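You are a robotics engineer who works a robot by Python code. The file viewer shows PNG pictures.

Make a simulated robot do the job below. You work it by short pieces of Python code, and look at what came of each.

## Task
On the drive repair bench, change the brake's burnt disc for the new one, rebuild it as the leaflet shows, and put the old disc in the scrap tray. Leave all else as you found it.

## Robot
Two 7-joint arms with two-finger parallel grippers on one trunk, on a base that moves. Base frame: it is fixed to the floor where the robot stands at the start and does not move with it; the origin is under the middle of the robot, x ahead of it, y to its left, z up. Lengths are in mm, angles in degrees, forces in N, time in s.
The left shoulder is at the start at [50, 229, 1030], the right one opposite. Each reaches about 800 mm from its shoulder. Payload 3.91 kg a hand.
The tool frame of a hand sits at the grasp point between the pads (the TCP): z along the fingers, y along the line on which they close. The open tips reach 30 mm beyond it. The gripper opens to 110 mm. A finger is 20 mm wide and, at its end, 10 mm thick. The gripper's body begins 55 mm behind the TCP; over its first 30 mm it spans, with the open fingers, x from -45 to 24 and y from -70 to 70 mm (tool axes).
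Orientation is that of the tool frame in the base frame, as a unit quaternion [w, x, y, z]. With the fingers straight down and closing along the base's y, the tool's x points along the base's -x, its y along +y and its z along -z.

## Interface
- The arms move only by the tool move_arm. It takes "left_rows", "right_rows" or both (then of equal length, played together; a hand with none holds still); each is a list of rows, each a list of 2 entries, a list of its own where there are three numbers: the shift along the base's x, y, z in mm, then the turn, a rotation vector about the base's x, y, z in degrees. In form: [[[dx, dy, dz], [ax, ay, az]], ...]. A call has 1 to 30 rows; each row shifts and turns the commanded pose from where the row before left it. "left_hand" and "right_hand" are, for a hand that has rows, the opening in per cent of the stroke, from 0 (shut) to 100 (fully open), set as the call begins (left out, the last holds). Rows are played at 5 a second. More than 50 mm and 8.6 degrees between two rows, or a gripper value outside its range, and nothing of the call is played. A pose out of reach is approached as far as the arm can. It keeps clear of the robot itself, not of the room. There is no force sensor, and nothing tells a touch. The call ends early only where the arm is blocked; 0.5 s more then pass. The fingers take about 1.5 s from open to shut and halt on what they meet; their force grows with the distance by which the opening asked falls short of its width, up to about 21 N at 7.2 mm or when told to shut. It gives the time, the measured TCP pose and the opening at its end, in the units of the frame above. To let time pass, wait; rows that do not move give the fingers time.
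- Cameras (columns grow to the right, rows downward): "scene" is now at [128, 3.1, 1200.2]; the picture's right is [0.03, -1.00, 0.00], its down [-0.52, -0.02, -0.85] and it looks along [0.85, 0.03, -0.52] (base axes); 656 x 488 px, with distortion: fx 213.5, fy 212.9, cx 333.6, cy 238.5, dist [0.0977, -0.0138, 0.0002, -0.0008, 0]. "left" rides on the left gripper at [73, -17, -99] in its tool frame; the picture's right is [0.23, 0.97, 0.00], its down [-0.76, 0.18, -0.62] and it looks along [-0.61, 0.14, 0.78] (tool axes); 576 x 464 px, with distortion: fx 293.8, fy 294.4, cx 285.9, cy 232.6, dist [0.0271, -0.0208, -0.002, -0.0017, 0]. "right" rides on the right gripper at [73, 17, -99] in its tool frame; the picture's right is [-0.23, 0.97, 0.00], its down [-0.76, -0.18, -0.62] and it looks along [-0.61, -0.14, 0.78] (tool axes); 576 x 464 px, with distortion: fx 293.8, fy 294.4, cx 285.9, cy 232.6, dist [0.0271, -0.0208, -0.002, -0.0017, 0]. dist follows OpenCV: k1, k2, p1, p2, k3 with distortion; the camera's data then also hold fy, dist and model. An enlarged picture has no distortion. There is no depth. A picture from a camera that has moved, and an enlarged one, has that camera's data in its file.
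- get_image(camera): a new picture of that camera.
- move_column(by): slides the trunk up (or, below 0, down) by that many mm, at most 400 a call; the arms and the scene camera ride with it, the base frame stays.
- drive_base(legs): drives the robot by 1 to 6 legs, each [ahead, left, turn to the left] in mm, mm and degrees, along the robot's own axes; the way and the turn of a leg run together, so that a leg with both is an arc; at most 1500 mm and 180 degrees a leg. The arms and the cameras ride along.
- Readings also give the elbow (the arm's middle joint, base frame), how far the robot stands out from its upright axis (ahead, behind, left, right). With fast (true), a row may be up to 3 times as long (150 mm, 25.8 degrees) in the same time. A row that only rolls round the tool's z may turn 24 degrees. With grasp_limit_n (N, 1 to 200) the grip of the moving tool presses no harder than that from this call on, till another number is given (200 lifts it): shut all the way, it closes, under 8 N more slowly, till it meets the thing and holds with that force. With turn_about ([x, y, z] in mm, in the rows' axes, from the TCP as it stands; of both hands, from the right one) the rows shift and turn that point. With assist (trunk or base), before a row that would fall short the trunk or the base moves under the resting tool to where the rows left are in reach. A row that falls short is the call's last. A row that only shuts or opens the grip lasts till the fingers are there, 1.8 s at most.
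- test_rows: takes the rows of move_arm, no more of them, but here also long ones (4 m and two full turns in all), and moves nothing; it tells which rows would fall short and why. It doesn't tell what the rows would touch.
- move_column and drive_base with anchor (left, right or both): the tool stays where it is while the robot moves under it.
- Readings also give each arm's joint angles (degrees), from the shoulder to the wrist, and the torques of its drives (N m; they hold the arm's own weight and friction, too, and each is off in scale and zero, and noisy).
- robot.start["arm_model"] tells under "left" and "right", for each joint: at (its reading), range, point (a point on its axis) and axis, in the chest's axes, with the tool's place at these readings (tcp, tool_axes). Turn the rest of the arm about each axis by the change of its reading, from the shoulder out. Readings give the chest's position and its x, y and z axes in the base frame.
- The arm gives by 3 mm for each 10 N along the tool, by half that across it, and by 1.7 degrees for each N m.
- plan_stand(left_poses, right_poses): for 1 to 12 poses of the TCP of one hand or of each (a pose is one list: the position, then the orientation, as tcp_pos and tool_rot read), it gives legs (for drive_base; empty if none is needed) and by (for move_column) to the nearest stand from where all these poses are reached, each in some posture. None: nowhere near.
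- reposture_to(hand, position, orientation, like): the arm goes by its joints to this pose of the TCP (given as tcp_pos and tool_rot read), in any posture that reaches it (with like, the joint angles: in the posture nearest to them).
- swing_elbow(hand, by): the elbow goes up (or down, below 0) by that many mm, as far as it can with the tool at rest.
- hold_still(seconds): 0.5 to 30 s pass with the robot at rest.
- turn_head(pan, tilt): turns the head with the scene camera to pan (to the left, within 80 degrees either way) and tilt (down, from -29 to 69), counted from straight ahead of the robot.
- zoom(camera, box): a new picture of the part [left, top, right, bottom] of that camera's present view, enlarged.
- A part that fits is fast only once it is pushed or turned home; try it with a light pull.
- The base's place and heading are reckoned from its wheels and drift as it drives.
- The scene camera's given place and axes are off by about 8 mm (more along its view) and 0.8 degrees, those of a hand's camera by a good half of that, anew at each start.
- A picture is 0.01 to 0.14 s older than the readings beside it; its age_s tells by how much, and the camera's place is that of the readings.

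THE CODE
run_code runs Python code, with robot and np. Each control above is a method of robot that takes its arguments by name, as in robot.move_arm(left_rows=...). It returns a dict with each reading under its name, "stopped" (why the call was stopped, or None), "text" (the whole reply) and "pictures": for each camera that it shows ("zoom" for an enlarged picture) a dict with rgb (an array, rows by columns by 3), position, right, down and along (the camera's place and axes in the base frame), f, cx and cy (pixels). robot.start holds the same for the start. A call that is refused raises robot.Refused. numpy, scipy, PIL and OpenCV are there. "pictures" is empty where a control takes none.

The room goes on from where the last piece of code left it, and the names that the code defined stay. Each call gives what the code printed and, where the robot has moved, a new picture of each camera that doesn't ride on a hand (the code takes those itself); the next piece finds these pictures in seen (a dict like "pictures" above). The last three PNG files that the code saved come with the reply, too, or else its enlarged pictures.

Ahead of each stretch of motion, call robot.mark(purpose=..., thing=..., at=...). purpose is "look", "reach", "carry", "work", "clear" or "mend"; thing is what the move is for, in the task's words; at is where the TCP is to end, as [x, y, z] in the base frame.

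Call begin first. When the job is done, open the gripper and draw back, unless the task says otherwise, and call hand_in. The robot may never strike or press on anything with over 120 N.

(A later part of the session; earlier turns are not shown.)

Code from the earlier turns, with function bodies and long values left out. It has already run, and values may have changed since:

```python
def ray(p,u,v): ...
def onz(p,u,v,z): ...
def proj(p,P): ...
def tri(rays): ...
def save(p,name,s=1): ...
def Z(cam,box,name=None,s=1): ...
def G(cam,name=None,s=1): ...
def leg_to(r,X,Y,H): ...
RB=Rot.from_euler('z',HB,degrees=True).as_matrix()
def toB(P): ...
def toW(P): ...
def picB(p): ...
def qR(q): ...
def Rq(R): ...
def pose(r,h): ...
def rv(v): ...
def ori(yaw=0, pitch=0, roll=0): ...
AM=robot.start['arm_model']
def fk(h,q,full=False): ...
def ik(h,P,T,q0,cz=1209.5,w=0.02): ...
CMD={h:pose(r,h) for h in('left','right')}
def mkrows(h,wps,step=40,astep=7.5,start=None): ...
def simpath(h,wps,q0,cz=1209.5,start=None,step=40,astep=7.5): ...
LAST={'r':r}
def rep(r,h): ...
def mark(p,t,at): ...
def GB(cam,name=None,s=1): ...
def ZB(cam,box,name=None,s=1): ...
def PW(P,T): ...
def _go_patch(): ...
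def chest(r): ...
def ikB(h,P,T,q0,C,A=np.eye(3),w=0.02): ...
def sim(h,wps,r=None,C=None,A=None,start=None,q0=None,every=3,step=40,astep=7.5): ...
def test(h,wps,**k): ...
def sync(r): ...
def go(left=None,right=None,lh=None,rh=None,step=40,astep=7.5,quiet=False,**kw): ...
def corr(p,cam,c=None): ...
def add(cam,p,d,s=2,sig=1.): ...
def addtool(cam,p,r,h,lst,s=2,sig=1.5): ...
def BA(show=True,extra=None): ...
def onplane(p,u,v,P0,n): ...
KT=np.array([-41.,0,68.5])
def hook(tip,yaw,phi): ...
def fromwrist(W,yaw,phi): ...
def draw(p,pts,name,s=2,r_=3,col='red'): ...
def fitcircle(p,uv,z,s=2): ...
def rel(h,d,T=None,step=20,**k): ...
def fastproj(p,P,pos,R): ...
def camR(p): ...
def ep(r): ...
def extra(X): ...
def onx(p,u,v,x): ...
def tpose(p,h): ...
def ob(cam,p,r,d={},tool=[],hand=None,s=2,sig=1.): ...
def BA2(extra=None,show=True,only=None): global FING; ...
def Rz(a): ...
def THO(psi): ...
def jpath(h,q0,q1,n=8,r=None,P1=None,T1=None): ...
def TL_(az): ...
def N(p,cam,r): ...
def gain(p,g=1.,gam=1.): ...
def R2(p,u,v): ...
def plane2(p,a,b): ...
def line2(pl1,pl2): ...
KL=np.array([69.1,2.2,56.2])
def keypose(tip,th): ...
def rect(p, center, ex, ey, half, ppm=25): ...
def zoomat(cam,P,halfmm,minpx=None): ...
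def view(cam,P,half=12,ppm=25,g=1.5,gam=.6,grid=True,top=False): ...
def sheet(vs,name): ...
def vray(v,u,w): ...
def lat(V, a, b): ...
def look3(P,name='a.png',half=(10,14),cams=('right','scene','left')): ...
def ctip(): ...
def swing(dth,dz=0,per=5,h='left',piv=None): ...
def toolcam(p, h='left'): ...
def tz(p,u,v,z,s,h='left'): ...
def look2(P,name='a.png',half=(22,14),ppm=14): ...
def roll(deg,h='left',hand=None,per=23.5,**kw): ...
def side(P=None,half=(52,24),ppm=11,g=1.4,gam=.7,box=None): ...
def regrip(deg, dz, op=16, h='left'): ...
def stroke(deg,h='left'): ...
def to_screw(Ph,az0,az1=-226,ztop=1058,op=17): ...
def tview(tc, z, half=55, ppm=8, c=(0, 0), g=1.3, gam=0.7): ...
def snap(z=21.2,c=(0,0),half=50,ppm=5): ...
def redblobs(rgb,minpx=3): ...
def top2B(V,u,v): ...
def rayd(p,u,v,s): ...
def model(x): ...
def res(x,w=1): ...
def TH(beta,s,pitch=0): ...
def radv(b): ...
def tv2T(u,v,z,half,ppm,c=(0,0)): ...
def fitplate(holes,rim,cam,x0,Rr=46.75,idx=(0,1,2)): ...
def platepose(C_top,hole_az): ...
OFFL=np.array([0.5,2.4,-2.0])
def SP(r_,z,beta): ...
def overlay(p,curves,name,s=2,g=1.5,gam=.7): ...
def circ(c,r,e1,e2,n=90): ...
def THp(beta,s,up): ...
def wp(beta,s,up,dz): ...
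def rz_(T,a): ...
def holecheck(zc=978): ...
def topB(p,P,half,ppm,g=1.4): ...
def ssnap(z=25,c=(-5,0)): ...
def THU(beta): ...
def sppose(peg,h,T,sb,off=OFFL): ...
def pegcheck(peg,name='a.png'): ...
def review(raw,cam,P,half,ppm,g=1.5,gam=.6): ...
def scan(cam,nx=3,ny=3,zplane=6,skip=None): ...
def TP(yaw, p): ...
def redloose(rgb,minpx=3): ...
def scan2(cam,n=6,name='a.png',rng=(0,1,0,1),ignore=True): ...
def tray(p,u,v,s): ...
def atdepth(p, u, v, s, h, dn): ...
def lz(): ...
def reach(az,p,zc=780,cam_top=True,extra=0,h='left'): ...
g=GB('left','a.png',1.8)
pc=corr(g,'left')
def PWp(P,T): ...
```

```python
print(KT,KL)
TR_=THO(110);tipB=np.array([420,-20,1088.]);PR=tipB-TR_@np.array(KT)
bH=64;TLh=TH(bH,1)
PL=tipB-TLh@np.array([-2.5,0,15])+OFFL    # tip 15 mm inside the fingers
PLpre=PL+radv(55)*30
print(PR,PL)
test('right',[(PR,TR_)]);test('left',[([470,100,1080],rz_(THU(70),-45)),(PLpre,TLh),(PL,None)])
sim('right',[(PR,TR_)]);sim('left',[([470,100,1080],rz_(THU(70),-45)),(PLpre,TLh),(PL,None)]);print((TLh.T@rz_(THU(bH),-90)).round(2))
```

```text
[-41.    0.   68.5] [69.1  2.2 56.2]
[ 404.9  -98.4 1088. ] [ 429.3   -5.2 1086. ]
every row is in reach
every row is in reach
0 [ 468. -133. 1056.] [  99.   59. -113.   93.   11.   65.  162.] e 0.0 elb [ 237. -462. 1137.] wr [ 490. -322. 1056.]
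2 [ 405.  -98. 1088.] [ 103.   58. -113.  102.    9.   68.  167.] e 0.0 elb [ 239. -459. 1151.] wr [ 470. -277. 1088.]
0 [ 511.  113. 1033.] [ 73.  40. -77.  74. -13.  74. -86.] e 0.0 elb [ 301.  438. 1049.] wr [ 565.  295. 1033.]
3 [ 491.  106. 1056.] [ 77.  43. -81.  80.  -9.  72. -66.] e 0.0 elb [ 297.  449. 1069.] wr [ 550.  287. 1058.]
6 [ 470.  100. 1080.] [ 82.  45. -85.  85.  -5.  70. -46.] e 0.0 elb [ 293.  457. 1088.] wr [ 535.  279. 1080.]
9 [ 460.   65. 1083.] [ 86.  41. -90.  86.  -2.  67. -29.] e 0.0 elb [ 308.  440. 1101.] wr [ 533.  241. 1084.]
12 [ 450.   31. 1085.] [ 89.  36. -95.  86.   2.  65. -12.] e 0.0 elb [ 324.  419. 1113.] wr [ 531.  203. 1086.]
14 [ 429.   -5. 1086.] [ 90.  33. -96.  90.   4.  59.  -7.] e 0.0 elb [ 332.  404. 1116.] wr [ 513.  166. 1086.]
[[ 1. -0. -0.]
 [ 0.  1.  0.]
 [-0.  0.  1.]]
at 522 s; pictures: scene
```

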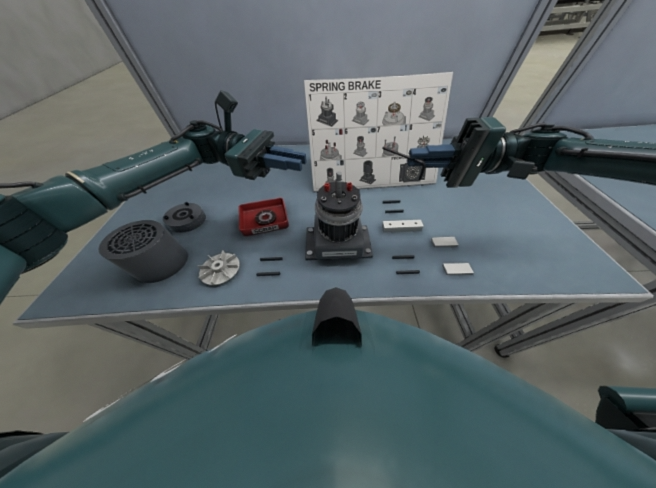

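```python
import inspect
print(PR,PLpre,PL);print(TR_);print(TLh)
sim('right',[(PR,TR_)])
sim('left',[((470,100,1080),rz_(THU(70),-45)),(PLpre,TLh),(PL,TLh)])
p=GB('scene','a.png',2)
```

```text
[ 404.9  -98.4 1088. ] [ 446.5   19.4 1086. ] [ 429.3   -5.2 1086. ]
[[-0.9  0.  -0.3]
 [-0.3  0.   0.9]
 [ 0.   1.   0. ]]
[[ 0.9  0.  -0.4]
 [-0.4  0.  -0.9]
 [ 0.   1.  -0. ]]
0 [ 468. -133. 1056.] [  99.   59. -113.   93.   11.   65.  162.] e 0.0 elb [ 237. -462. 1137.] wr [ 490. -322. 1056.]
2 [ 405.  -98. 1088.] [ 103.   58. -113.  102.    9.   68.  167.] e 0.0 elb [ 239. -459. 1151.] wr [ 470. -277. 1088.]
0 [ 511.  113. 1033.] [ 73.  40. -77.  74. -13.  74. -86.] e 0.0 elb [ 301.  438. 1049.] wr [ 565.  295. 1033.]
3 [ 491.  106. 1056.] [ 77.  43. -81.  80.  -9.  72. -66.] e 0.0 elb [ 297.  449. 1069.] wr [ 550.  287. 1058.]
6 [ 470.  100. 1080.] [ 82.  45. -85.  85.  -5.  70. -46.] e 0.0 elb [ 293.  457. 1088.] wr [ 535.  279. 1080.]
9 [ 460.   65. 1083.] [ 86.  41. -90.  86.  -2.  67. -29.] e 0.0 elb [ 308.  440. 1101.] wr [ 533.  241. 1084.]
12 [ 450.   31. 1085.] [ 89.  36. -95.  86.   2.  65. -12.] e 0.0 elb [ 324.  419. 1113.] wr [ 531.  203. 1086.]
14 [ 429.   -5. 1086.] [ 90.  33. -96.  90.   4.  59.  -7.] e 0.0 elb [ 332.  404. 1116.] wr [ 513.  166. 1086.]
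at 522 s; pictures: a.png
```

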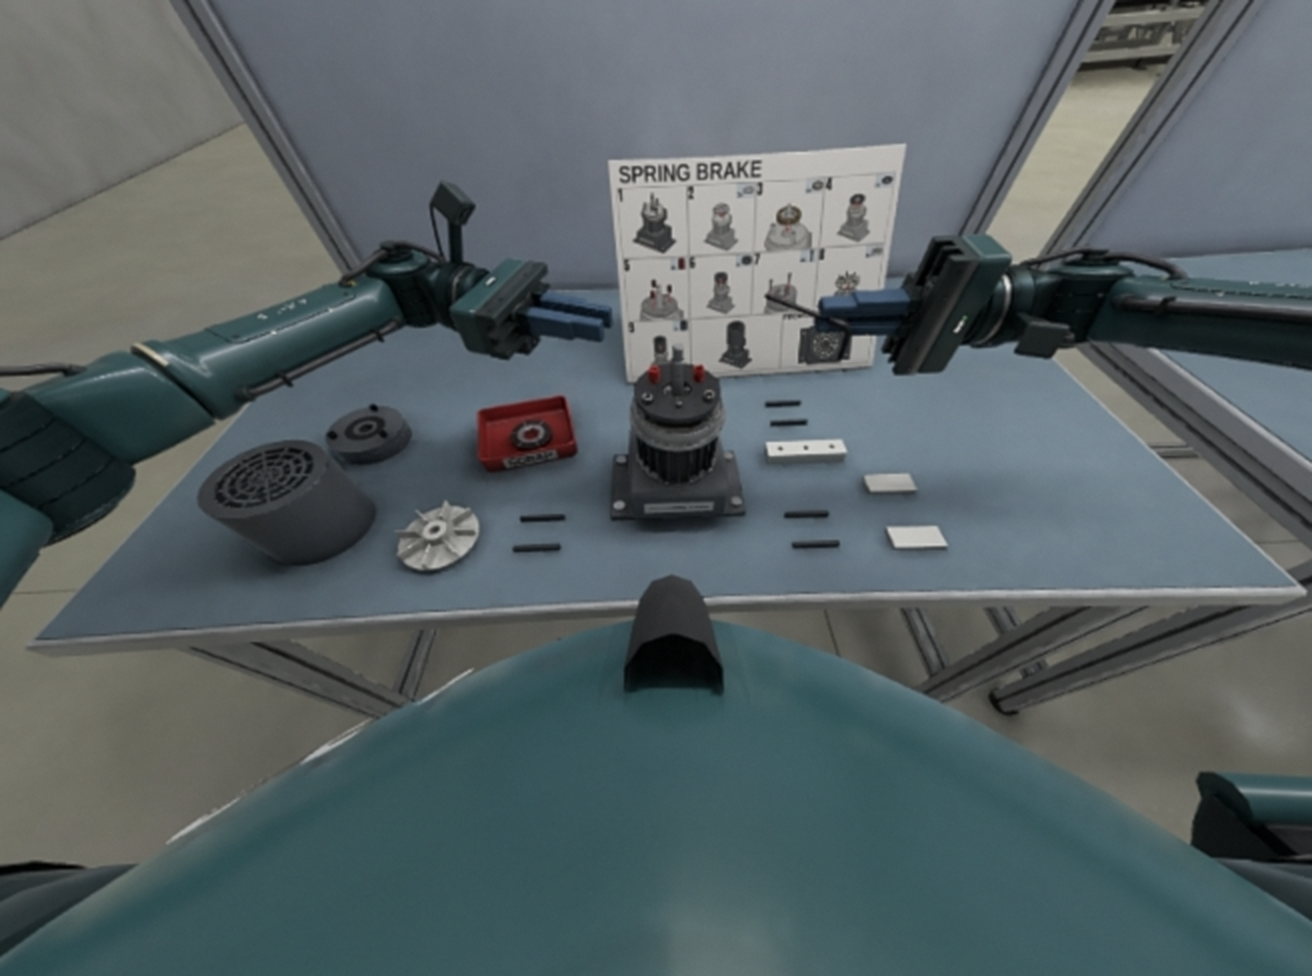

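```python
mark('mend','hex key (to rake the fallen spring out)',PL)
go(left=[((470,100,1080),rz_(THU(70),-45)),(PLpre,TLh)],right=[(PR,TR_,15)],lh=22)
p=GB('left');tc=toolcam(p)
Pr,Tr=pose(LAST['r'],'right');Pl,Tl=pose(LAST['r'],'left')
tipB=Pr+Tr@np.array(KT);print('tip pred in left tool',Tl.T@(tipB-Pl),'bend',Tl.T@(Pr+Tr@np.array([22,0,25])-Pl))
V=[view('left',tipB,half=45,ppm=8),view('right',tipB,half=45,ppm=8)]
sheet(V,'a.png')
V2=[view('scene',tipB,half=60,ppm=8)];sheet(V2,'b.png')
```

```text
left P [ 447.6   18.7 1088.8] err [ 1.  -0.6  2.8] rot [ 0.2  0.4 -0.5] gap 24.1 q [ 90.  34. -95.  85.   3.  65.  -6.]
right P [ 406.6  -97.5 1089.1] err [1.7 0.9 1.1] rot [-0.2  0.2 -0.1] gap 4.9 q [ 102.   58. -111.  102.    9.   68.  167.]
tip pred in left tool [-6.2 -0.1 45.4] bend [-18.2   0.1 121. ]
at 526 s; pictures: scene, a.png, b.png
```

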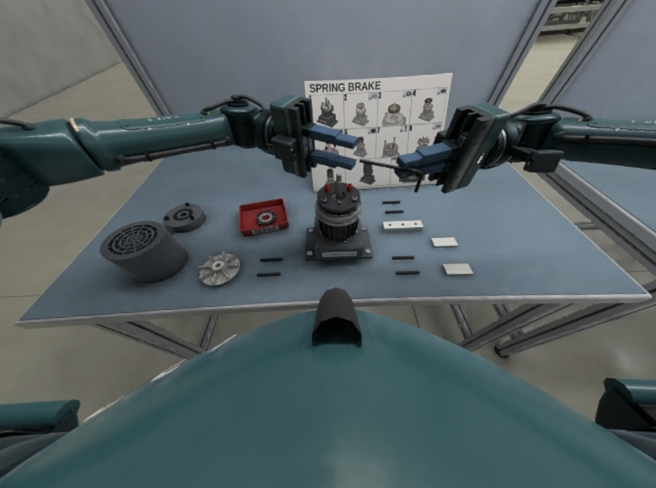

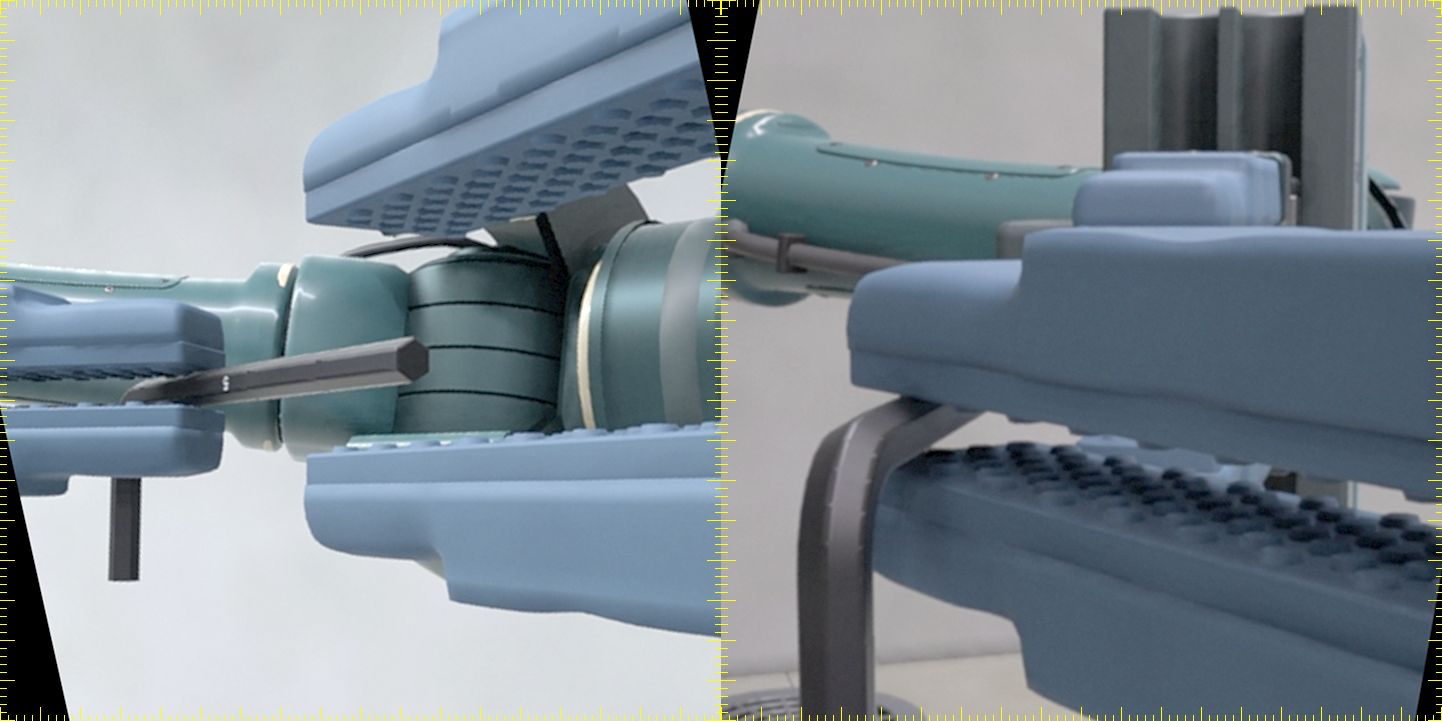

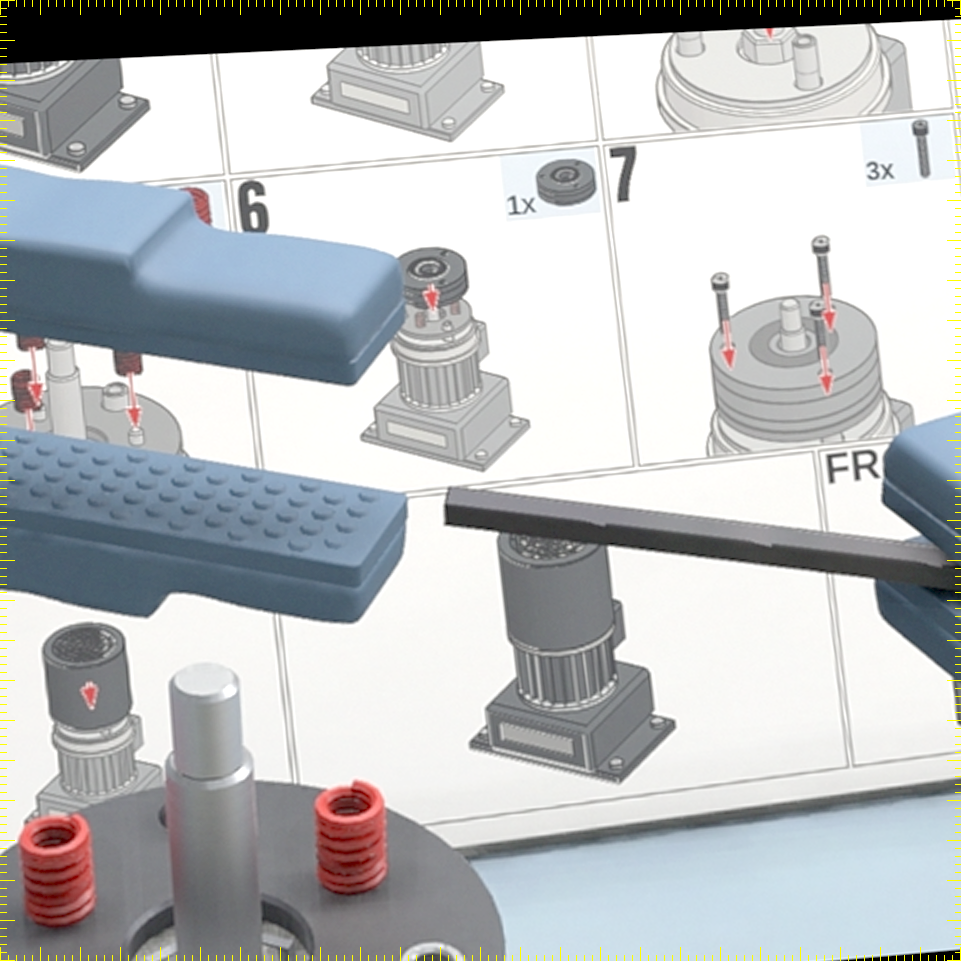

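```python
def vray(v,u,w):
    W,H=v['I'].size
    Q=v['P']+v['ex']*(u-W/2)/v['ppm']-v['ey']*(w-H/2)/v['ppm']
    d=Q-v['pos'];return v['pos'],d/np.linalg.norm(d)
def vproj(v,Q):
    W,H=v['I'].size;n=np.cross(v['ex'],v['ey']);d=np.array(Q)-v['pos'];t=((v['P']-v['pos'])@n)/(d@n);X=v['pos']+d*t-v['P']
    return np.array([W/2+X@v['ex']*v['ppm'],H/2-X@v['ey']*v['ppm']])
def tri2(rs):
    A=sum(np.eye(3)-np.outer(d,d) for o,d in rs);b=sum((np.eye(3)-np.outer(d,d))@o for o,d in rs);X=np.linalg.solve(A,b)
    return X,[np.linalg.norm(np.cross(X-o,d)) for o,d in rs]
g=24.1/2
for nm,q,obs in[('up near',(-10,g,30),(355,383)),('low near',(-10,-g,30),(358,567)),('low far',(10,-g,30),(403,494))]:
    print(nm,vproj(V2[0],Pl+Tl@np.array(q)),obs)
for nm,q in[('up far',(10,g,30)),('low far',(10,-g,30)),('up near',(-10,g,30))]: print(nm,vproj(V[0],Pl+Tl@np.array(q)))
off=np.mean([np.array(o)-vproj(V2[0],Pl+Tl@np.array(q)) for q,o in[((-10,g,30),(355,383)),((-10,-g,30),(358,567)),((10,-g,30),(403,494))]],0);print(off)
X,e=tri2([vray(V[0],411,360),vray(V2[0],447-off[0],506-off[1])]);print(Tl.T@(X-Pl),e)
# points along the key in the scene view, on plane y_tool=const
for uv in[(447,506),(880,561)]:
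    o,d=vray(V2[0],uv[0]-off[0],uv[1]-off[1]);o=Tl.T@(o-Pl);d=Tl.T@d
    print([np.round(o+d*(y-o[1])/d[1],1) for y in(-1,0,1)])
for uv in[(411,360),(226,385),(125,405)]:
    o,d=vray(V[0],*uv);o=Tl.T@(o-Pl);d=Tl.T@d
    print([np.round(o+d*(y-o[1])/d[1],1) for y in(-1,0,1)],[np.round(o+d*(z-o[2])/d[2],1) for z in(40,45,120)])
```

```text
up near [352.3 389.8] (355, 383)
low near [356.2 557.4] (358, 567)
low far [408.8 484.1] (403, 494)
up far [297.6 232.9]
low far [298. 452.]
up near [451.3 247.3]
[-0.4  4.2]
[-12.3  -0.1  43.2] [np.float64(0.13554500312231743), np.float64(0.13554500312248755)]
[array([-11. ,  -1. ,  42.7]), array([-12.7,   0. ,  43.3]), array([-14.3,   1. ,  43.8])]
[array([-7.1, -1. , 96.3]), array([-8.7,  0. , 96.5]), array([-10.4,   1. ,  96.8])]
[array([-6.7, -1. , 34. ]), array([-12.1,   0. ,  43. ]), array([-17.4,   1. ,  51.9])] [array([-10.3,  -0.3,  40. ]), array([-13.3,   0.2,  45. ]), array([-57.8,   8.6, 120. ])]
[array([-1.6, -1. , 77.7]), array([-6.6,  0. , 89.5]), array([-11.6,   1. , 101.4])] [array([14.3, -4.2, 40. ]), array([12.1, -3.8, 45. ]), array([-19.4,   2.6, 120. ])]
[array([ -3.1,  -1. , 126.8]), array([ -8.1,   0. , 141.9]), array([-13.2,   1. , 156.9])] [array([26.2, -6.8, 40. ]), array([24.5, -6.4, 45. ]), array([ -0.8,  -1.4, 120. ])]
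at 526 s; pictures: none, as the robot has not moved
```

```python
d1=Tl@np.array([-11.7,0,8]);d2=Tl@np.array([-11.7,0,29.2])
P0=CMD['left'][0].copy()
go(left=[(P0+d1,None,15),(P0+d2,None,12)])
Pl,Tl=pose(LAST['r'],'left')
V=[view('left',Pl+Tl@np.array([0,0,25]),half=35,ppm=10),view('scene',Pl+Tl@np.array([0,0,25]),half=35,ppm=10)]
sheet(V,'a.png')
```

```text
left P [ 422.7   -2.4 1090.1] err [-0.3 -0.8  4. ] rot [ 0.2  0.2 -0.3] gap 24.1 q [ 91.  34. -96.  91.   4.  59.  -7.]
at 527 s; pictures: scene, a.png
```

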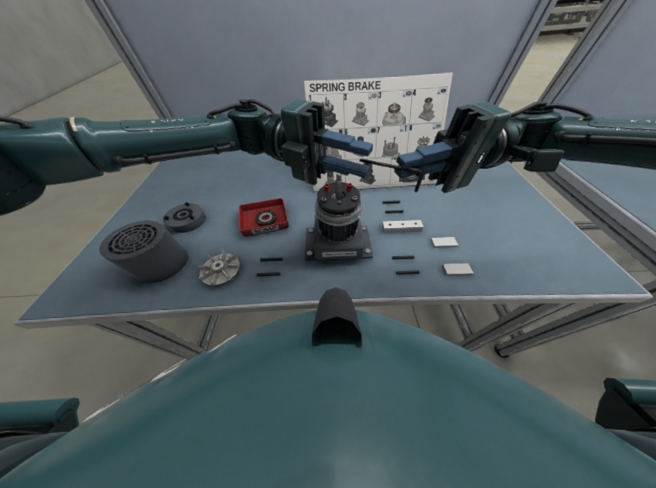

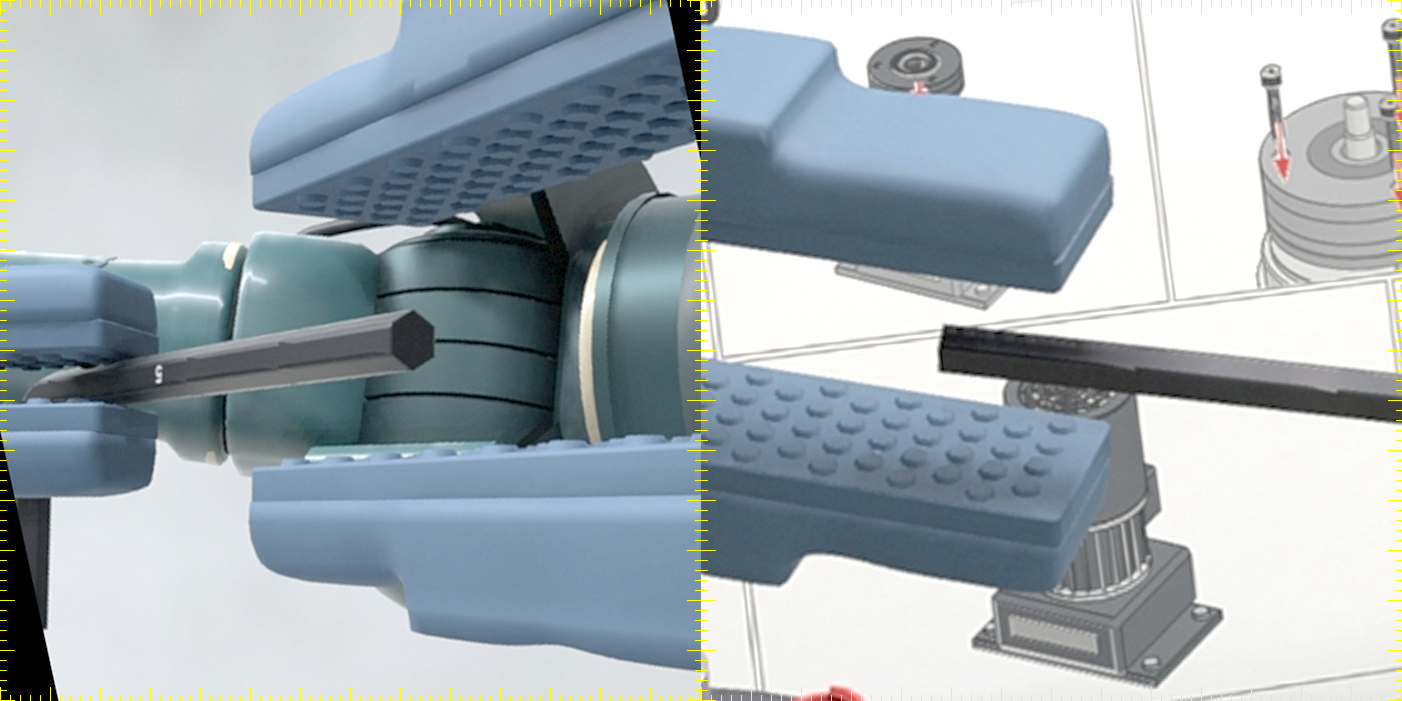

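```python
off=np.mean([np.array(o)-vproj(V[1],Pl+Tl@np.array(q)) for q,o in[((-10,g,30),(1058-700,292)),((-10,-g,30),(1063-700,522)),((10,-g,30),(1110-700,424))]],0);print(off)
X,e=tri2([vray(V[0],412,341),vray(V[1],941-700-off[0],349-off[1])]);kt=Tl.T@(X-Pl);print(kt,e)
o,d=vray(V[1],1400-700-off[0],398-off[1]);o=Tl.T@(o-Pl);d=Tl.T@d;print(o+d*(kt[1]-o[1])/d[1])
```

```text
[-11.   5.]
[-1.1 -0.1 15.1] [np.float64(0.1837525548923954), np.float64(0.18375255489265804)]
[ 2.7 -0.1 61.1]
at 527 s; pictures: none, as the robot has not moved
```

```python
go(left=[(None,None)],lh=0,grasp_limit_n=200)
print(LAST['r']['left_finger_gap'])
Pl,Tl=pose(LAST['r'],'left');Pr,Tr=pose(LAST['r'],'right')
HB=(Tl.T@(Pr-Pl),Tl.T@Tr)   # right hand in the left tool frame at the handover
HBcmd=(CMD['left'],CMD['right'])
V=[view('left',Pl+Tl@np.array([0,0,45]),half=35,ppm=10),view('scene',Pl+Tl@np.array([0,0,60]),half=70,ppm=5)]
sheet(V,'a.png')
```

```text
left P [ 422.6   -2.4 1089.7] err [-0.4 -0.8  3.6] rot [ 0.2  0.2 -0.3] gap 4.4 q [ 91.  34. -96.  91.   4.  59.  -7.]
4.4
at 527 s; pictures: scene, a.png
```

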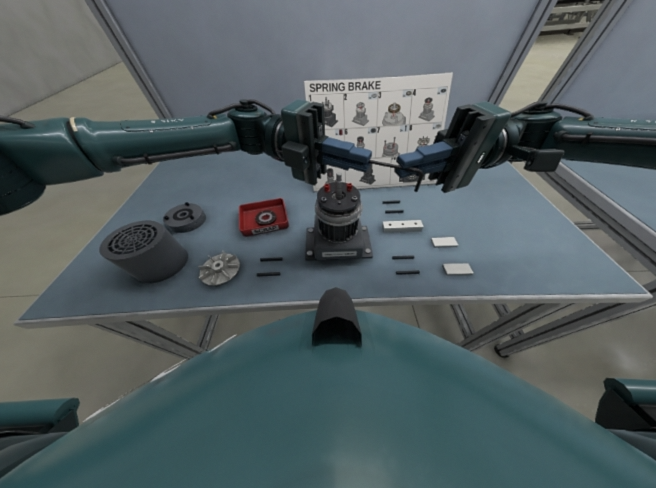

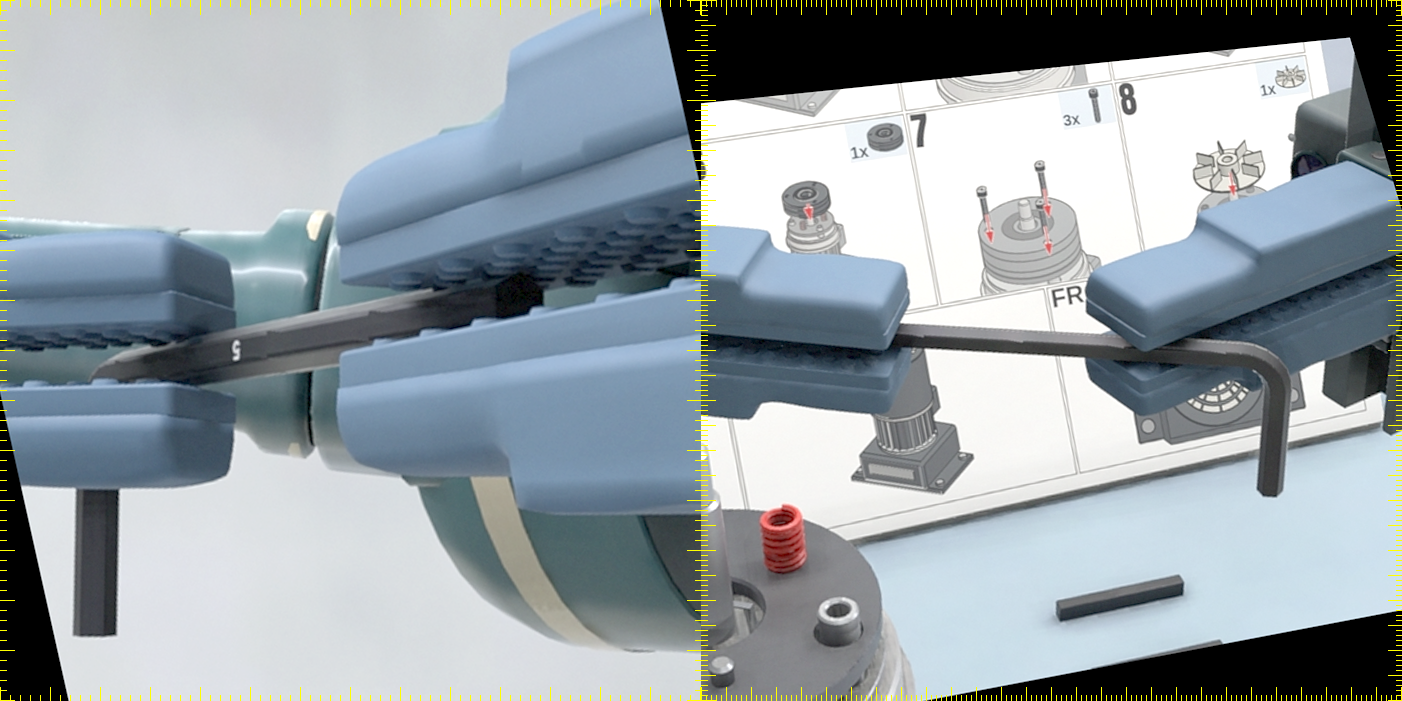

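```python
print(AM['left']['range'])
def Rz(a): return rv(np.array([0,0,float(a)]))
Cq=np.array([-70,280,779.]);Aq=Rz(-80)
HOOK=np.array([5.5,-17,97.5])
def rake(Ph,az,p):
    T=TP(az,p);return np.array(Ph,float)-T@HOOK,T
for q0 in([0,25,-90,30,0,15,0],[0,25,0,30,0,15,0],[0,25,-45,30,0,15,0],[0,25,-90,30,0,-15,0],[0,25,45,30,0,15,0],[0,25,90,30,0,15,0]):
  print(q0);q=q0
  for X,p in((565,24),(500,16),(430,8),(350,0)):
    P,T=rake((X,341+(X-545)*.176,5),10,p)
    q,e=ikB('left',P,T,q,Cq,Aq);pts=fk('left',q,True)[2]
    print('  ',X,q.round(),round(e,1),'elb',(Aq@pts[3]+Cq).round(),'wr',(Aq@pts[5]+Cq).round())
```

```text
[[-66.0, 170.0], [-23.0, 147.0], [-147.0, 147.0], [2.0, 144.0], [-164.0, 164.0], [-115.0, 115.0], [-172.0, 172.0]]
[0, 25, -90, 30, 0, 15, 0]
   565 [  3.  48. -93.  39.   5. -15.  -2.] 0.0 elb [381. 299. 559.] wr [448. 307. 265.]
   500 [  3.  54. -93.  54.   4. -16.  -2.] 0.0 elb [401. 302. 580.] wr [420. 302. 280.]
   430 [  3.  56. -93.  64.   4. -16.  -2.] 0.0 elb [408. 304. 589.] wr [388. 296. 289.]
   350 [  3.  55. -93.  71.   4. -15.  -2.] 0.0 elb [406. 303. 587.] wr [348. 289. 292.]
[0, 25, 0, 30, 0, 15, 0]
   565 [-13.  45. -48.  39.  13. -17. -46.] 0.0 elb [361. 345. 551.] wr [448. 307. 265.]
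   500 [-17.  50. -51.  54.  20. -19. -46.] 0.0 elb [379. 359. 572.] wr [420. 302. 280.]
   430 [-18.  52. -54.  64.  25. -19. -47.] 0.0 elb [386. 363. 582.] wr [388. 296. 289.]
   350 [-18.  52. -56.  71.  28. -19. -47.] 0.0 elb [385. 364. 581.] wr [348. 289. 292.]
[0, 25, -45, 30, 0, 15, 0]
   565 [ -5.  48. -72.  39.  10. -16. -24.] 0.0 elb [375. 322. 557.] wr [448. 307. 265.]
   500 [ -7.  53. -73.  54.  13. -17. -24.] 0.0 elb [394. 330. 578.] wr [420. 302. 280.]
   430 [ -7.  55. -75.  64.  15. -17. -24.] 0.0 elb [401. 331. 587.] wr [388. 296. 289.]
   350 [ -7.  55. -76.  71.  17. -17. -24.] 0.0 elb [400. 331. 586.] wr [348. 289. 292.]
[0, 25, -90, 30, 0, -15, 0]
   565 [  3.  48. -93.  39.   5. -15.  -3.] 0.0 elb [381. 299. 559.] wr [448. 307. 265.]
   500 [  3.  54. -93.  54.   4. -16.  -3.] 0.0 elb [401. 303. 580.] wr [420. 302. 280.]
   430 [  3.  56. -93.  64.   4. -16.  -3.] 0.0 elb [408. 304. 589.] wr [388. 296. 289.]
   350 [  3.  55. -93.  71.   4. -15.  -2.] 0.0 elb [406. 303. 587.] wr [348. 289. 292.]
[0, 25, 45, 30, 0, 15, 0]
   565 [-19.  39. -25.  39.  15. -19. -69.] 0.0 elb [339. 364. 540.] wr [448. 307. 265.]
   500 [-25.  43. -27.  54.  25. -23. -70.] 0.0 elb [351. 387. 560.] wr [420. 302. 280.]
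   430 [-28.  45. -30.  64.  31. -24. -71.] 0.0 elb [356. 397. 570.] wr [388. 296. 289.]
   350 [-29.  44. -32.  71.  36. -25. -72.] 0.0 elb [353. 403. 571.] wr [348. 289. 292.]
[0, 25, 90, 30, 0, 15, 0]
   565 [ 20.  20. 147.  39. 164.  21. -50.] 1.4 elb [292. 208. 503.] wr [449. 306. 266.]
   500 [ 27.  14. 147.  54. 159.  32. -49.] 0.0 elb [271. 170. 505.] wr [420. 302. 280.]
   430 [ 30.   9. 147.  64. 155.  41. -46.] 0.0 elb [248. 145. 508.] wr [388. 296. 289.]
   350 [ 32.   3. 147.  71. 153.  47. -44.] 0.0 elb [217. 126. 509.] wr [348. 289. 292.]
at 527 s; pictures: none, as the robot has not moved
```

```python
C0=np.zeros(3);I3=np.eye(3)
P,T=rake((50,229+200,-670),90,5)
for q0 in([-30,25,-10,85,30,-20,-80],[-30,15,10,85,30,-20,-100]):
    qh,e=ikB('left',P,T,q0,C0,I3);pts=fk('left',qh,True)[2];print(qh.round(),e,'elb',pts[3].round(),'wr',pts[5].round())
qh,e=ikB('left',P,T,[-30,25,-10,85,30,-20,-80],C0,I3)
qa=np.array(LAST['r']['left_joint angles'])
for t in np.linspace(0,1,11):
    q=qa+(qh-qa)*t;P_,T_,pts,_=fk('left',q,True);print(q.round(),'tcp',P_.round(),'hook',(P_+T_@HOOK).round(),'elb',pts[3].round(),'wr',pts[5].round())
print(robot.start['text'][:1500])
```

```text
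[-53.  39.  -0. 101.  24. -46. -76.] 0.006697706657283246 elb [-133.  422. -161.] wr [  67.  398. -384.]
[-51.  22.  13. 101.  24. -53. -96.] 0.007307466857576361 elb [-161.  350. -194.] wr [  67.  398. -384.]
[ 91.  34. -96.  91.   4.  59.  -7.] tcp [412. -26. -30.] hook [ 373. -116.  -47.] elb [319. 385.   1.] wr [497. 144. -30.]
[ 76.  34. -87.  92.   6.  49. -13.] tcp [438. -37. -53.] hook [ 417. -134.  -53.] elb [310. 387. -62.] wr [486. 144. -87.]
[ 62.  35. -77.  93.   8.  38. -20.] tcp [469. -32. -88.] hook [ 473. -130.  -77.] elb [ 287.  389. -122.] wr [ 468.  151. -142.]
[ 47.  35. -67.  94.  10.  28. -27.] tcp [ 498.   -9. -141.] hook [ 528. -103. -130.] elb [ 250.  392. -173.] wr [ 445.  165. -196.]
[ 33.  36. -58.  95.  12.  17. -34.] tcp [ 515.   28. -212.] hook [ 568.  -56. -212.] elb [ 202.  396. -214.] wr [ 414.  185. -247.]
[ 19.  36. -48.  96.  14.   7. -41.] tcp [ 510.   79. -298.] hook [ 578.   10. -318.] elb [ 145.  400. -241.] wr [ 374.  212. -294.]
[  4.  37. -39.  97.  16.  -4. -48.] tcp [ 476.  140. -389.] hook [ 547.   88. -434.] elb [  84.  404. -255.] wr [ 326.  244. -336.]
[-10.  37. -29.  98.  18. -15. -55.] tcp [ 409.  208. -474.] hook [ 471.  174. -543.] elb [  22.  408. -252.] wr [ 268.  279. -369.]
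[-25.  38. -19.  99.  20. -25. -62.] tcp [ 312.  278. -540.] hook [ 355.  262. -628.] elb [ -37.  413. -235.] wr [ 203.  318. -389.]
[-39.  38. -10. 100.  22. -36. -69.] tcp [ 194.  349. -575.] hook [ 209.  349. -673.] elb [ -90.  417. -204.] wr [ 135.  358. -395.]
[-53.  39.  -0. 101.  24. -46. -76.] tcp [  67.  415. -573.] hook [  50.  429. -670.] elb [-133.  422. -161.] wr [  67.  398. -384.]
time: 0.0
left_tcp_pos: [388.5, 147.4, 1021.5]
left_tool_rot: [0.001, 0.0, 1.0, 0.0]
left_finger_gap: 110.0
left_joint angles: [99.1, 37.5, -66.3, 107.5, -73.0, 115.2, -104.7]
left_joint torques: [14.15, 0.54, 4.48, -1.29, 0.16, -0.05, 0.11]
left_elbow: [302.4, 399.0, 1077.8]
right_tcp_pos: [389.1, -147.4, 1040.9]
right_tool_rot: [-0.001, 0.0, 1.0, 0.0]
right_finger_gap: 110.0
right_joint angles: [105.8, 37.8, -71.1, 105.0, -69.0, 113.5, -106.3]
right_joint torques: [10.41, -0.01, 4.91, -1.93, 0.19, 0.03, -0.04]
right_elbow: [295.3, -404.2, 1107.0]
trunk travel left (down, up): [-250.0, 253.0]
robot x, y, heading: [-1.6, 0.7, 0.3]
stands out: [434.0, 295.0, 471.0, 471.0]
chest position: [-1.0, 0.4, 1029.0]
chest axes: [[1.0, 0.0, 0.0], [0.0, 1.0, 0.0], [0.0, 0.0, 1.0]]
head pan, tilt: [1.8, 31.5]
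at 527 s; pictures: none, as the robot has not moved
```

```python
Pr,Tr=CMD['right']
mark('clear','hex key',Pr-Tr[:,2]*70)
go(right=[(None,None)],rh=24,quiet=True)
go(right=[(Pr-Tr[:,2]*70,None,25)])
r=LAST['r'];Pl,Tl=pose(r,'left');print(r['left_finger_gap'])
V=[view('left',Pl+Tl@np.array([3,-10,70]),half=45,ppm=8),view('scene',Pl+Tl@np.array([0,0,70]),half=60,ppm=6)]
sheet(V,'a.png');KV=(V,Pl,Tl)
print(chest(r)[0],toB([*r['robot x, y, heading'][:2],0]))
```

```text
right P [ 428.5 -162.1 1090. ] err [-0.3  2.1  2. ] rot [-0.   0.1 -0.2] gap 26.1 q [ 102.   61. -111.   92.    7.   81.  169.]
4.4
[  10.5   23.9 1119.3] [10.5 26.5  0. ]
at 529 s; pictures: scene, a.png
```

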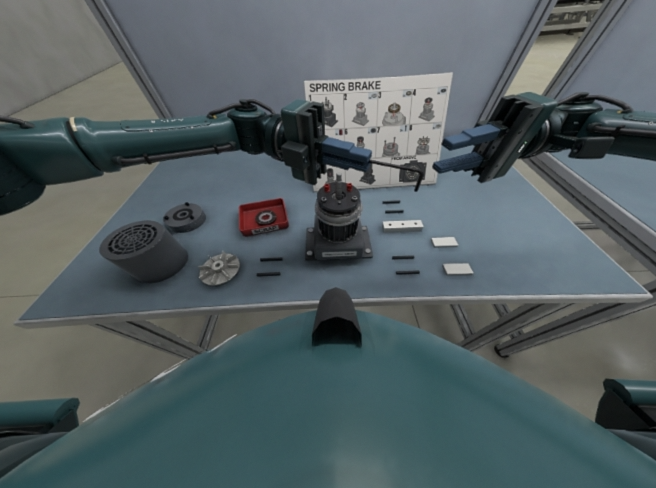

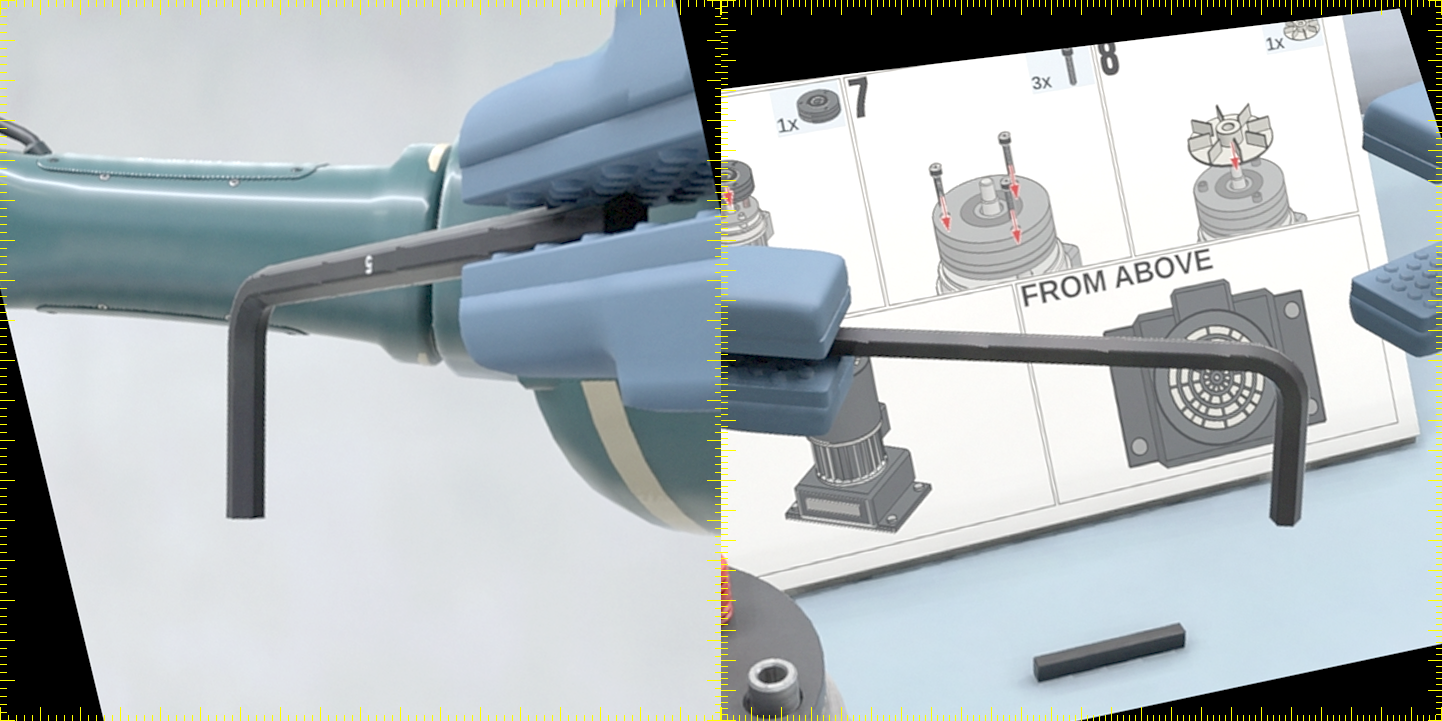

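```python
g=4.4/2
off=np.array([832-720,357])-vproj(V[1],Pl+Tl@np.array([-10,g,30]));print(off)
for a,b in(((245,518),(1285-720,524)),((247,330),(1290-720,410))):
    X,e=tri2([vray(V[0],*a),vray(V[1],b[0]-off[0],b[1]-off[1])]);print(Tl.T@(X-Pl),e)
REFS=dict(full=GB('scene'),motor=view('scene',(482.9,14.6,970),half=70,ppm=8,top=True),r=LAST['r'])
REFS['left']=view('scene',(570,455,832),half=70,ppm=8,top=True);REFS['key']=view('scene',(450,-270,808),half=70,ppm=8,top=True)
sheet([REFS['motor']],'a.png')
r=LAST['r']
def Bpose(r):
    x,y,h=r['robot x, y, heading'];b=toB([x,y,0]);return b[0],b[1],h-102.5
def legB(fr,to):
    x,y,h=fr;X,Y,H=to
    return leg_to({'robot x, y, heading':[x,y,h]},X,Y,H)
print(Bpose(r),np.degrees(np.arctan2(RB[1,0],RB[0,0])))
a=Bpose(r);b=(a[0]-130,a[1],0)
legs=[legB(a,b),legB(b,(-240,280,-80))];print(legs)
```

```text
[ 1.1 -4.3]
[  5.7 -33.  105.7] [np.float64(1.3841724002975602), np.float64(1.384172400297483)]
[  4.7  -6.9 105.4] [np.float64(2.8909798626460206), np.float64(2.890979862645712)]
(np.float64(10.532081483541088), np.float64(26.472160086099105), 0.0) 102.2
[[-130.0, 0.0, 0.0], [-277.2786298886694, 126.7881397896213, -80.0]]
at 529 s; pictures: a.png
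```

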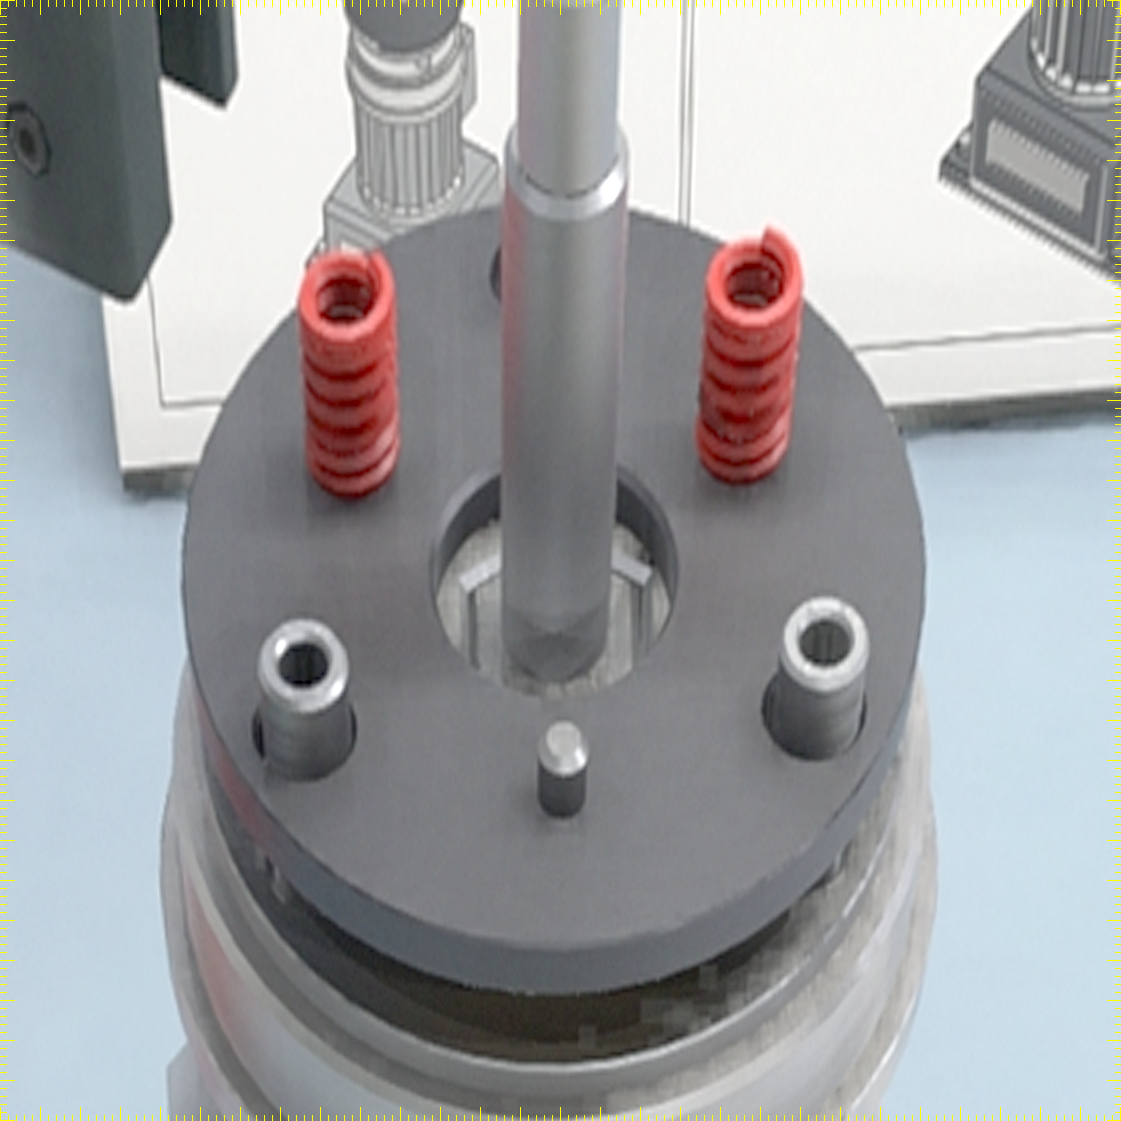

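```python
HOOK=np.array([5.5,-18,103.])
def Bpose(r):
    x,y,h=r['robot x, y, heading'];b=toB([x,y,0]);return float(b[0]),float(b[1]),h-102.2
a=Bpose(LAST['r']);b=(a[0]-130,a[1],a[2])
legs=[legB(a,b),legB(b,(-240,280,-80))]
mark('mend','fallen spring',(545,341,6))
r=robot.drive_base(legs=legs);sync(r);print(r['stopped'],Bpose(r),r['left_finger_gap'],r['left_joint angles'],chest(r)[0])
```

```text
None (-236.90890641760421, 269.4500140286038, -80.9) 4.4 [90.7, 33.7, -96.3, 91.1, 3.9, 59.4, -6.6] [-234.   270.9 1118.3]
at 534 s; pictures: scene
```

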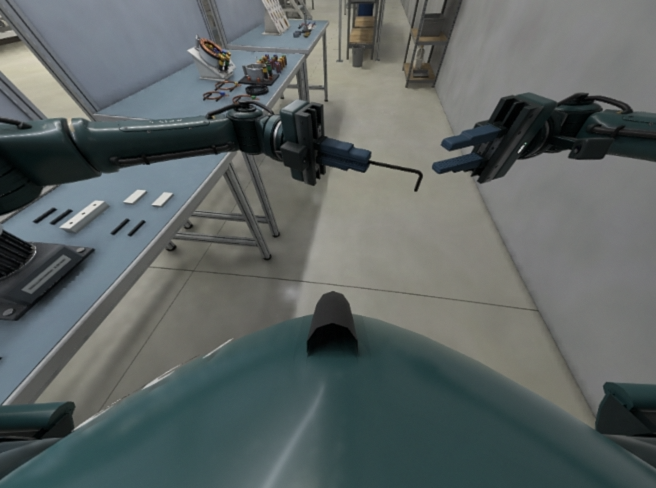

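```python
r=LAST['r'];C,A=chest(r)
Pc,Tc=rake((50,229+200,-665),90,5)
qh,e=ikB('left',Pc,Tc,[-35,20,5,90,30,-30,-90],C0,I3);print(qh.round())
wps=jpath('left',r['left_joint angles'],qh,n=10,P1=A@Pc+C,T1=A@Tc)
addy=[35,60,60,50,40,30,20,10,5,0]
wps=[(P+A@np.array([0,addy[i],0]),T,45) for i,(P,T) in enumerate(wps)]
rows,_=mkrows('left',wps,45,8);print(len(rows))
print(robot.test_rows(left_rows=rows[:30])['text'])
sim('left',wps,step=45,astep=8)
```

```text
[-54.  28.   9. 103.  25. -52. -89.]
32
every row is in reach
0 [-185. -150. 1082.] [ 86.  37. -94.  93.   7.  55. -12.] e 0.0 elb [ 207.   27. 1097.] wr [   0. -189. 1064.]
3 [-155. -178. 1058.] [ 72.  42. -86.  95.  16.  47. -25.] e 0.0 elb [ 225.   56. 1045.] wr [  27. -167. 1005.]
6 [-129. -206. 1021.] [ 60.  44. -79.  97.  24.  38. -36.] e 0.0 elb [ 229.   83. 1002.] wr [  39. -145.  956.]
9 [-101. -230.  963.] [ 46.  44. -69.  97.  33.  27. -49.] e 0.0 elb [225. 116. 957.] wr [  43. -119.  908.]
12 [ -62. -235.  886.] [ 28.  42. -55.  98.  39.  14. -61.] e 0.0 elb [211. 166. 910.] wr [ 52. -85. 862.]
15 [ -16. -210.  794.] [  9.  37. -37.  99.  36.  -1. -69.] e 0.0 elb [184. 232. 869.] wr [ 66. -40. 818.]
18 [  34. -150.  701.] [ -7.  33. -24. 100.  28. -14. -69.] e 0.0 elb [158. 298. 854.] wr [ 84.  16. 780.]
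21 [ 75. -71. 633.] [-19.  33. -17. 101.  22. -23. -68.] e 0.0 elb [152. 348. 863.] wr [102.  71. 756.]
24 [111.  17. 586.] [-28.  36. -13. 102.  20. -30. -66.] e 0.0 elb [158. 387. 885.] wr [120. 125. 742.]
27 [146. 120. 555.] [-38.  40. -11. 102.  19. -37. -64.] e 0.0 elb [173. 419. 918.] wr [141. 184. 733.]
30 [176. 231. 555.] [-51.  47.  -8. 104.  22. -42. -63.] e 0.0 elb [197. 444. 967.] wr [163. 246. 744.]
31 [186. 269. 555.] [-54.  48.  -7. 103.  23. -44. -63.] e 0.0 elb [203. 449. 981.] wr [170. 266. 745.]
at 534 s; pictures: scene
```

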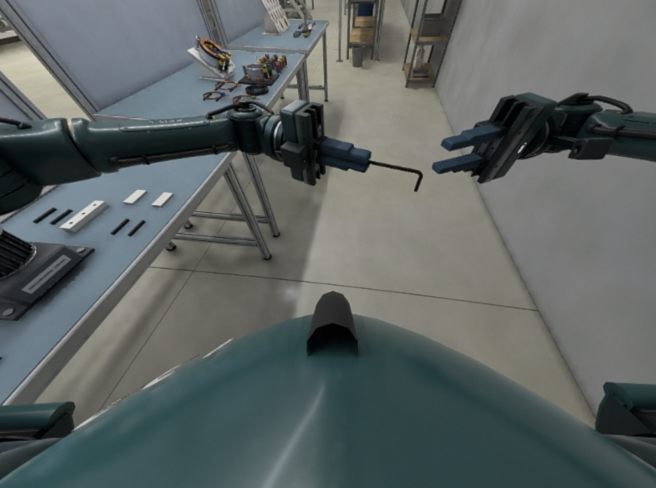

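```python
mark('mend','fallen spring',wps[-1][0])
r=go(left=wps,step=48,astep=8.4)
print(toB(r['left_elbow']),chest(r)[0],r['stands out'])
```

```text
left P [185.4 268.7 555.1] err [-0.6  0.1 -0.3] rot [0.1 0.3 0.1] gap 4.4 q [-54.  44.  -4. 102.  24. -45. -68.]
[183.  458.8 974.3] [-233.2  271.1 1121.2] [531.0, 295.0, 512.0, 558.0]
at 541 s; pictures: scene
```

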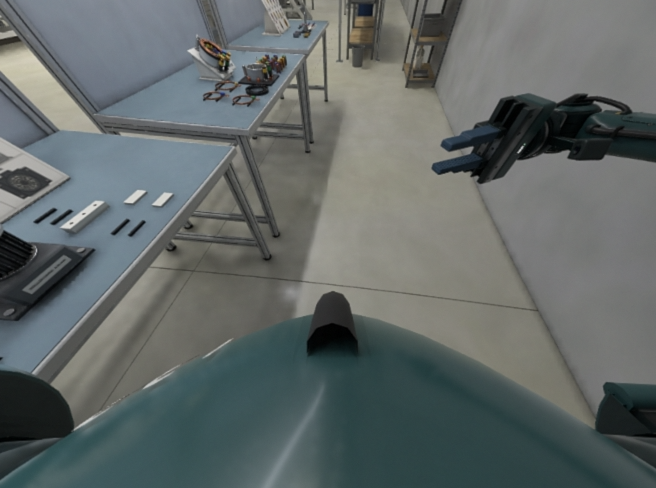

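```python
r=LAST['r'];dn=r['trunk travel left (down, up)'][0];print(dn)
r=robot.move_column(by=float(dn));sync(r);print(r['stopped'],chest(r)[0],toB(r['left_elbow']),CMD['left'][0],r['trunk travel left (down, up)'],r['stands out'])
r=robot.turn_head(pan=78,tilt=50);sync(r)
p=GB('scene','a.png',2);q=GB('left','b.png',2)
```

```text
-339.0
None [-235.2  270.5  781.2] [185.7 455.9 635.1] [184.7 268.6 215.1] [0.0, 503.0] [531.0, 295.0, 513.0, 558.0]
at 547 s; pictures: scene, a.png, b.png
```

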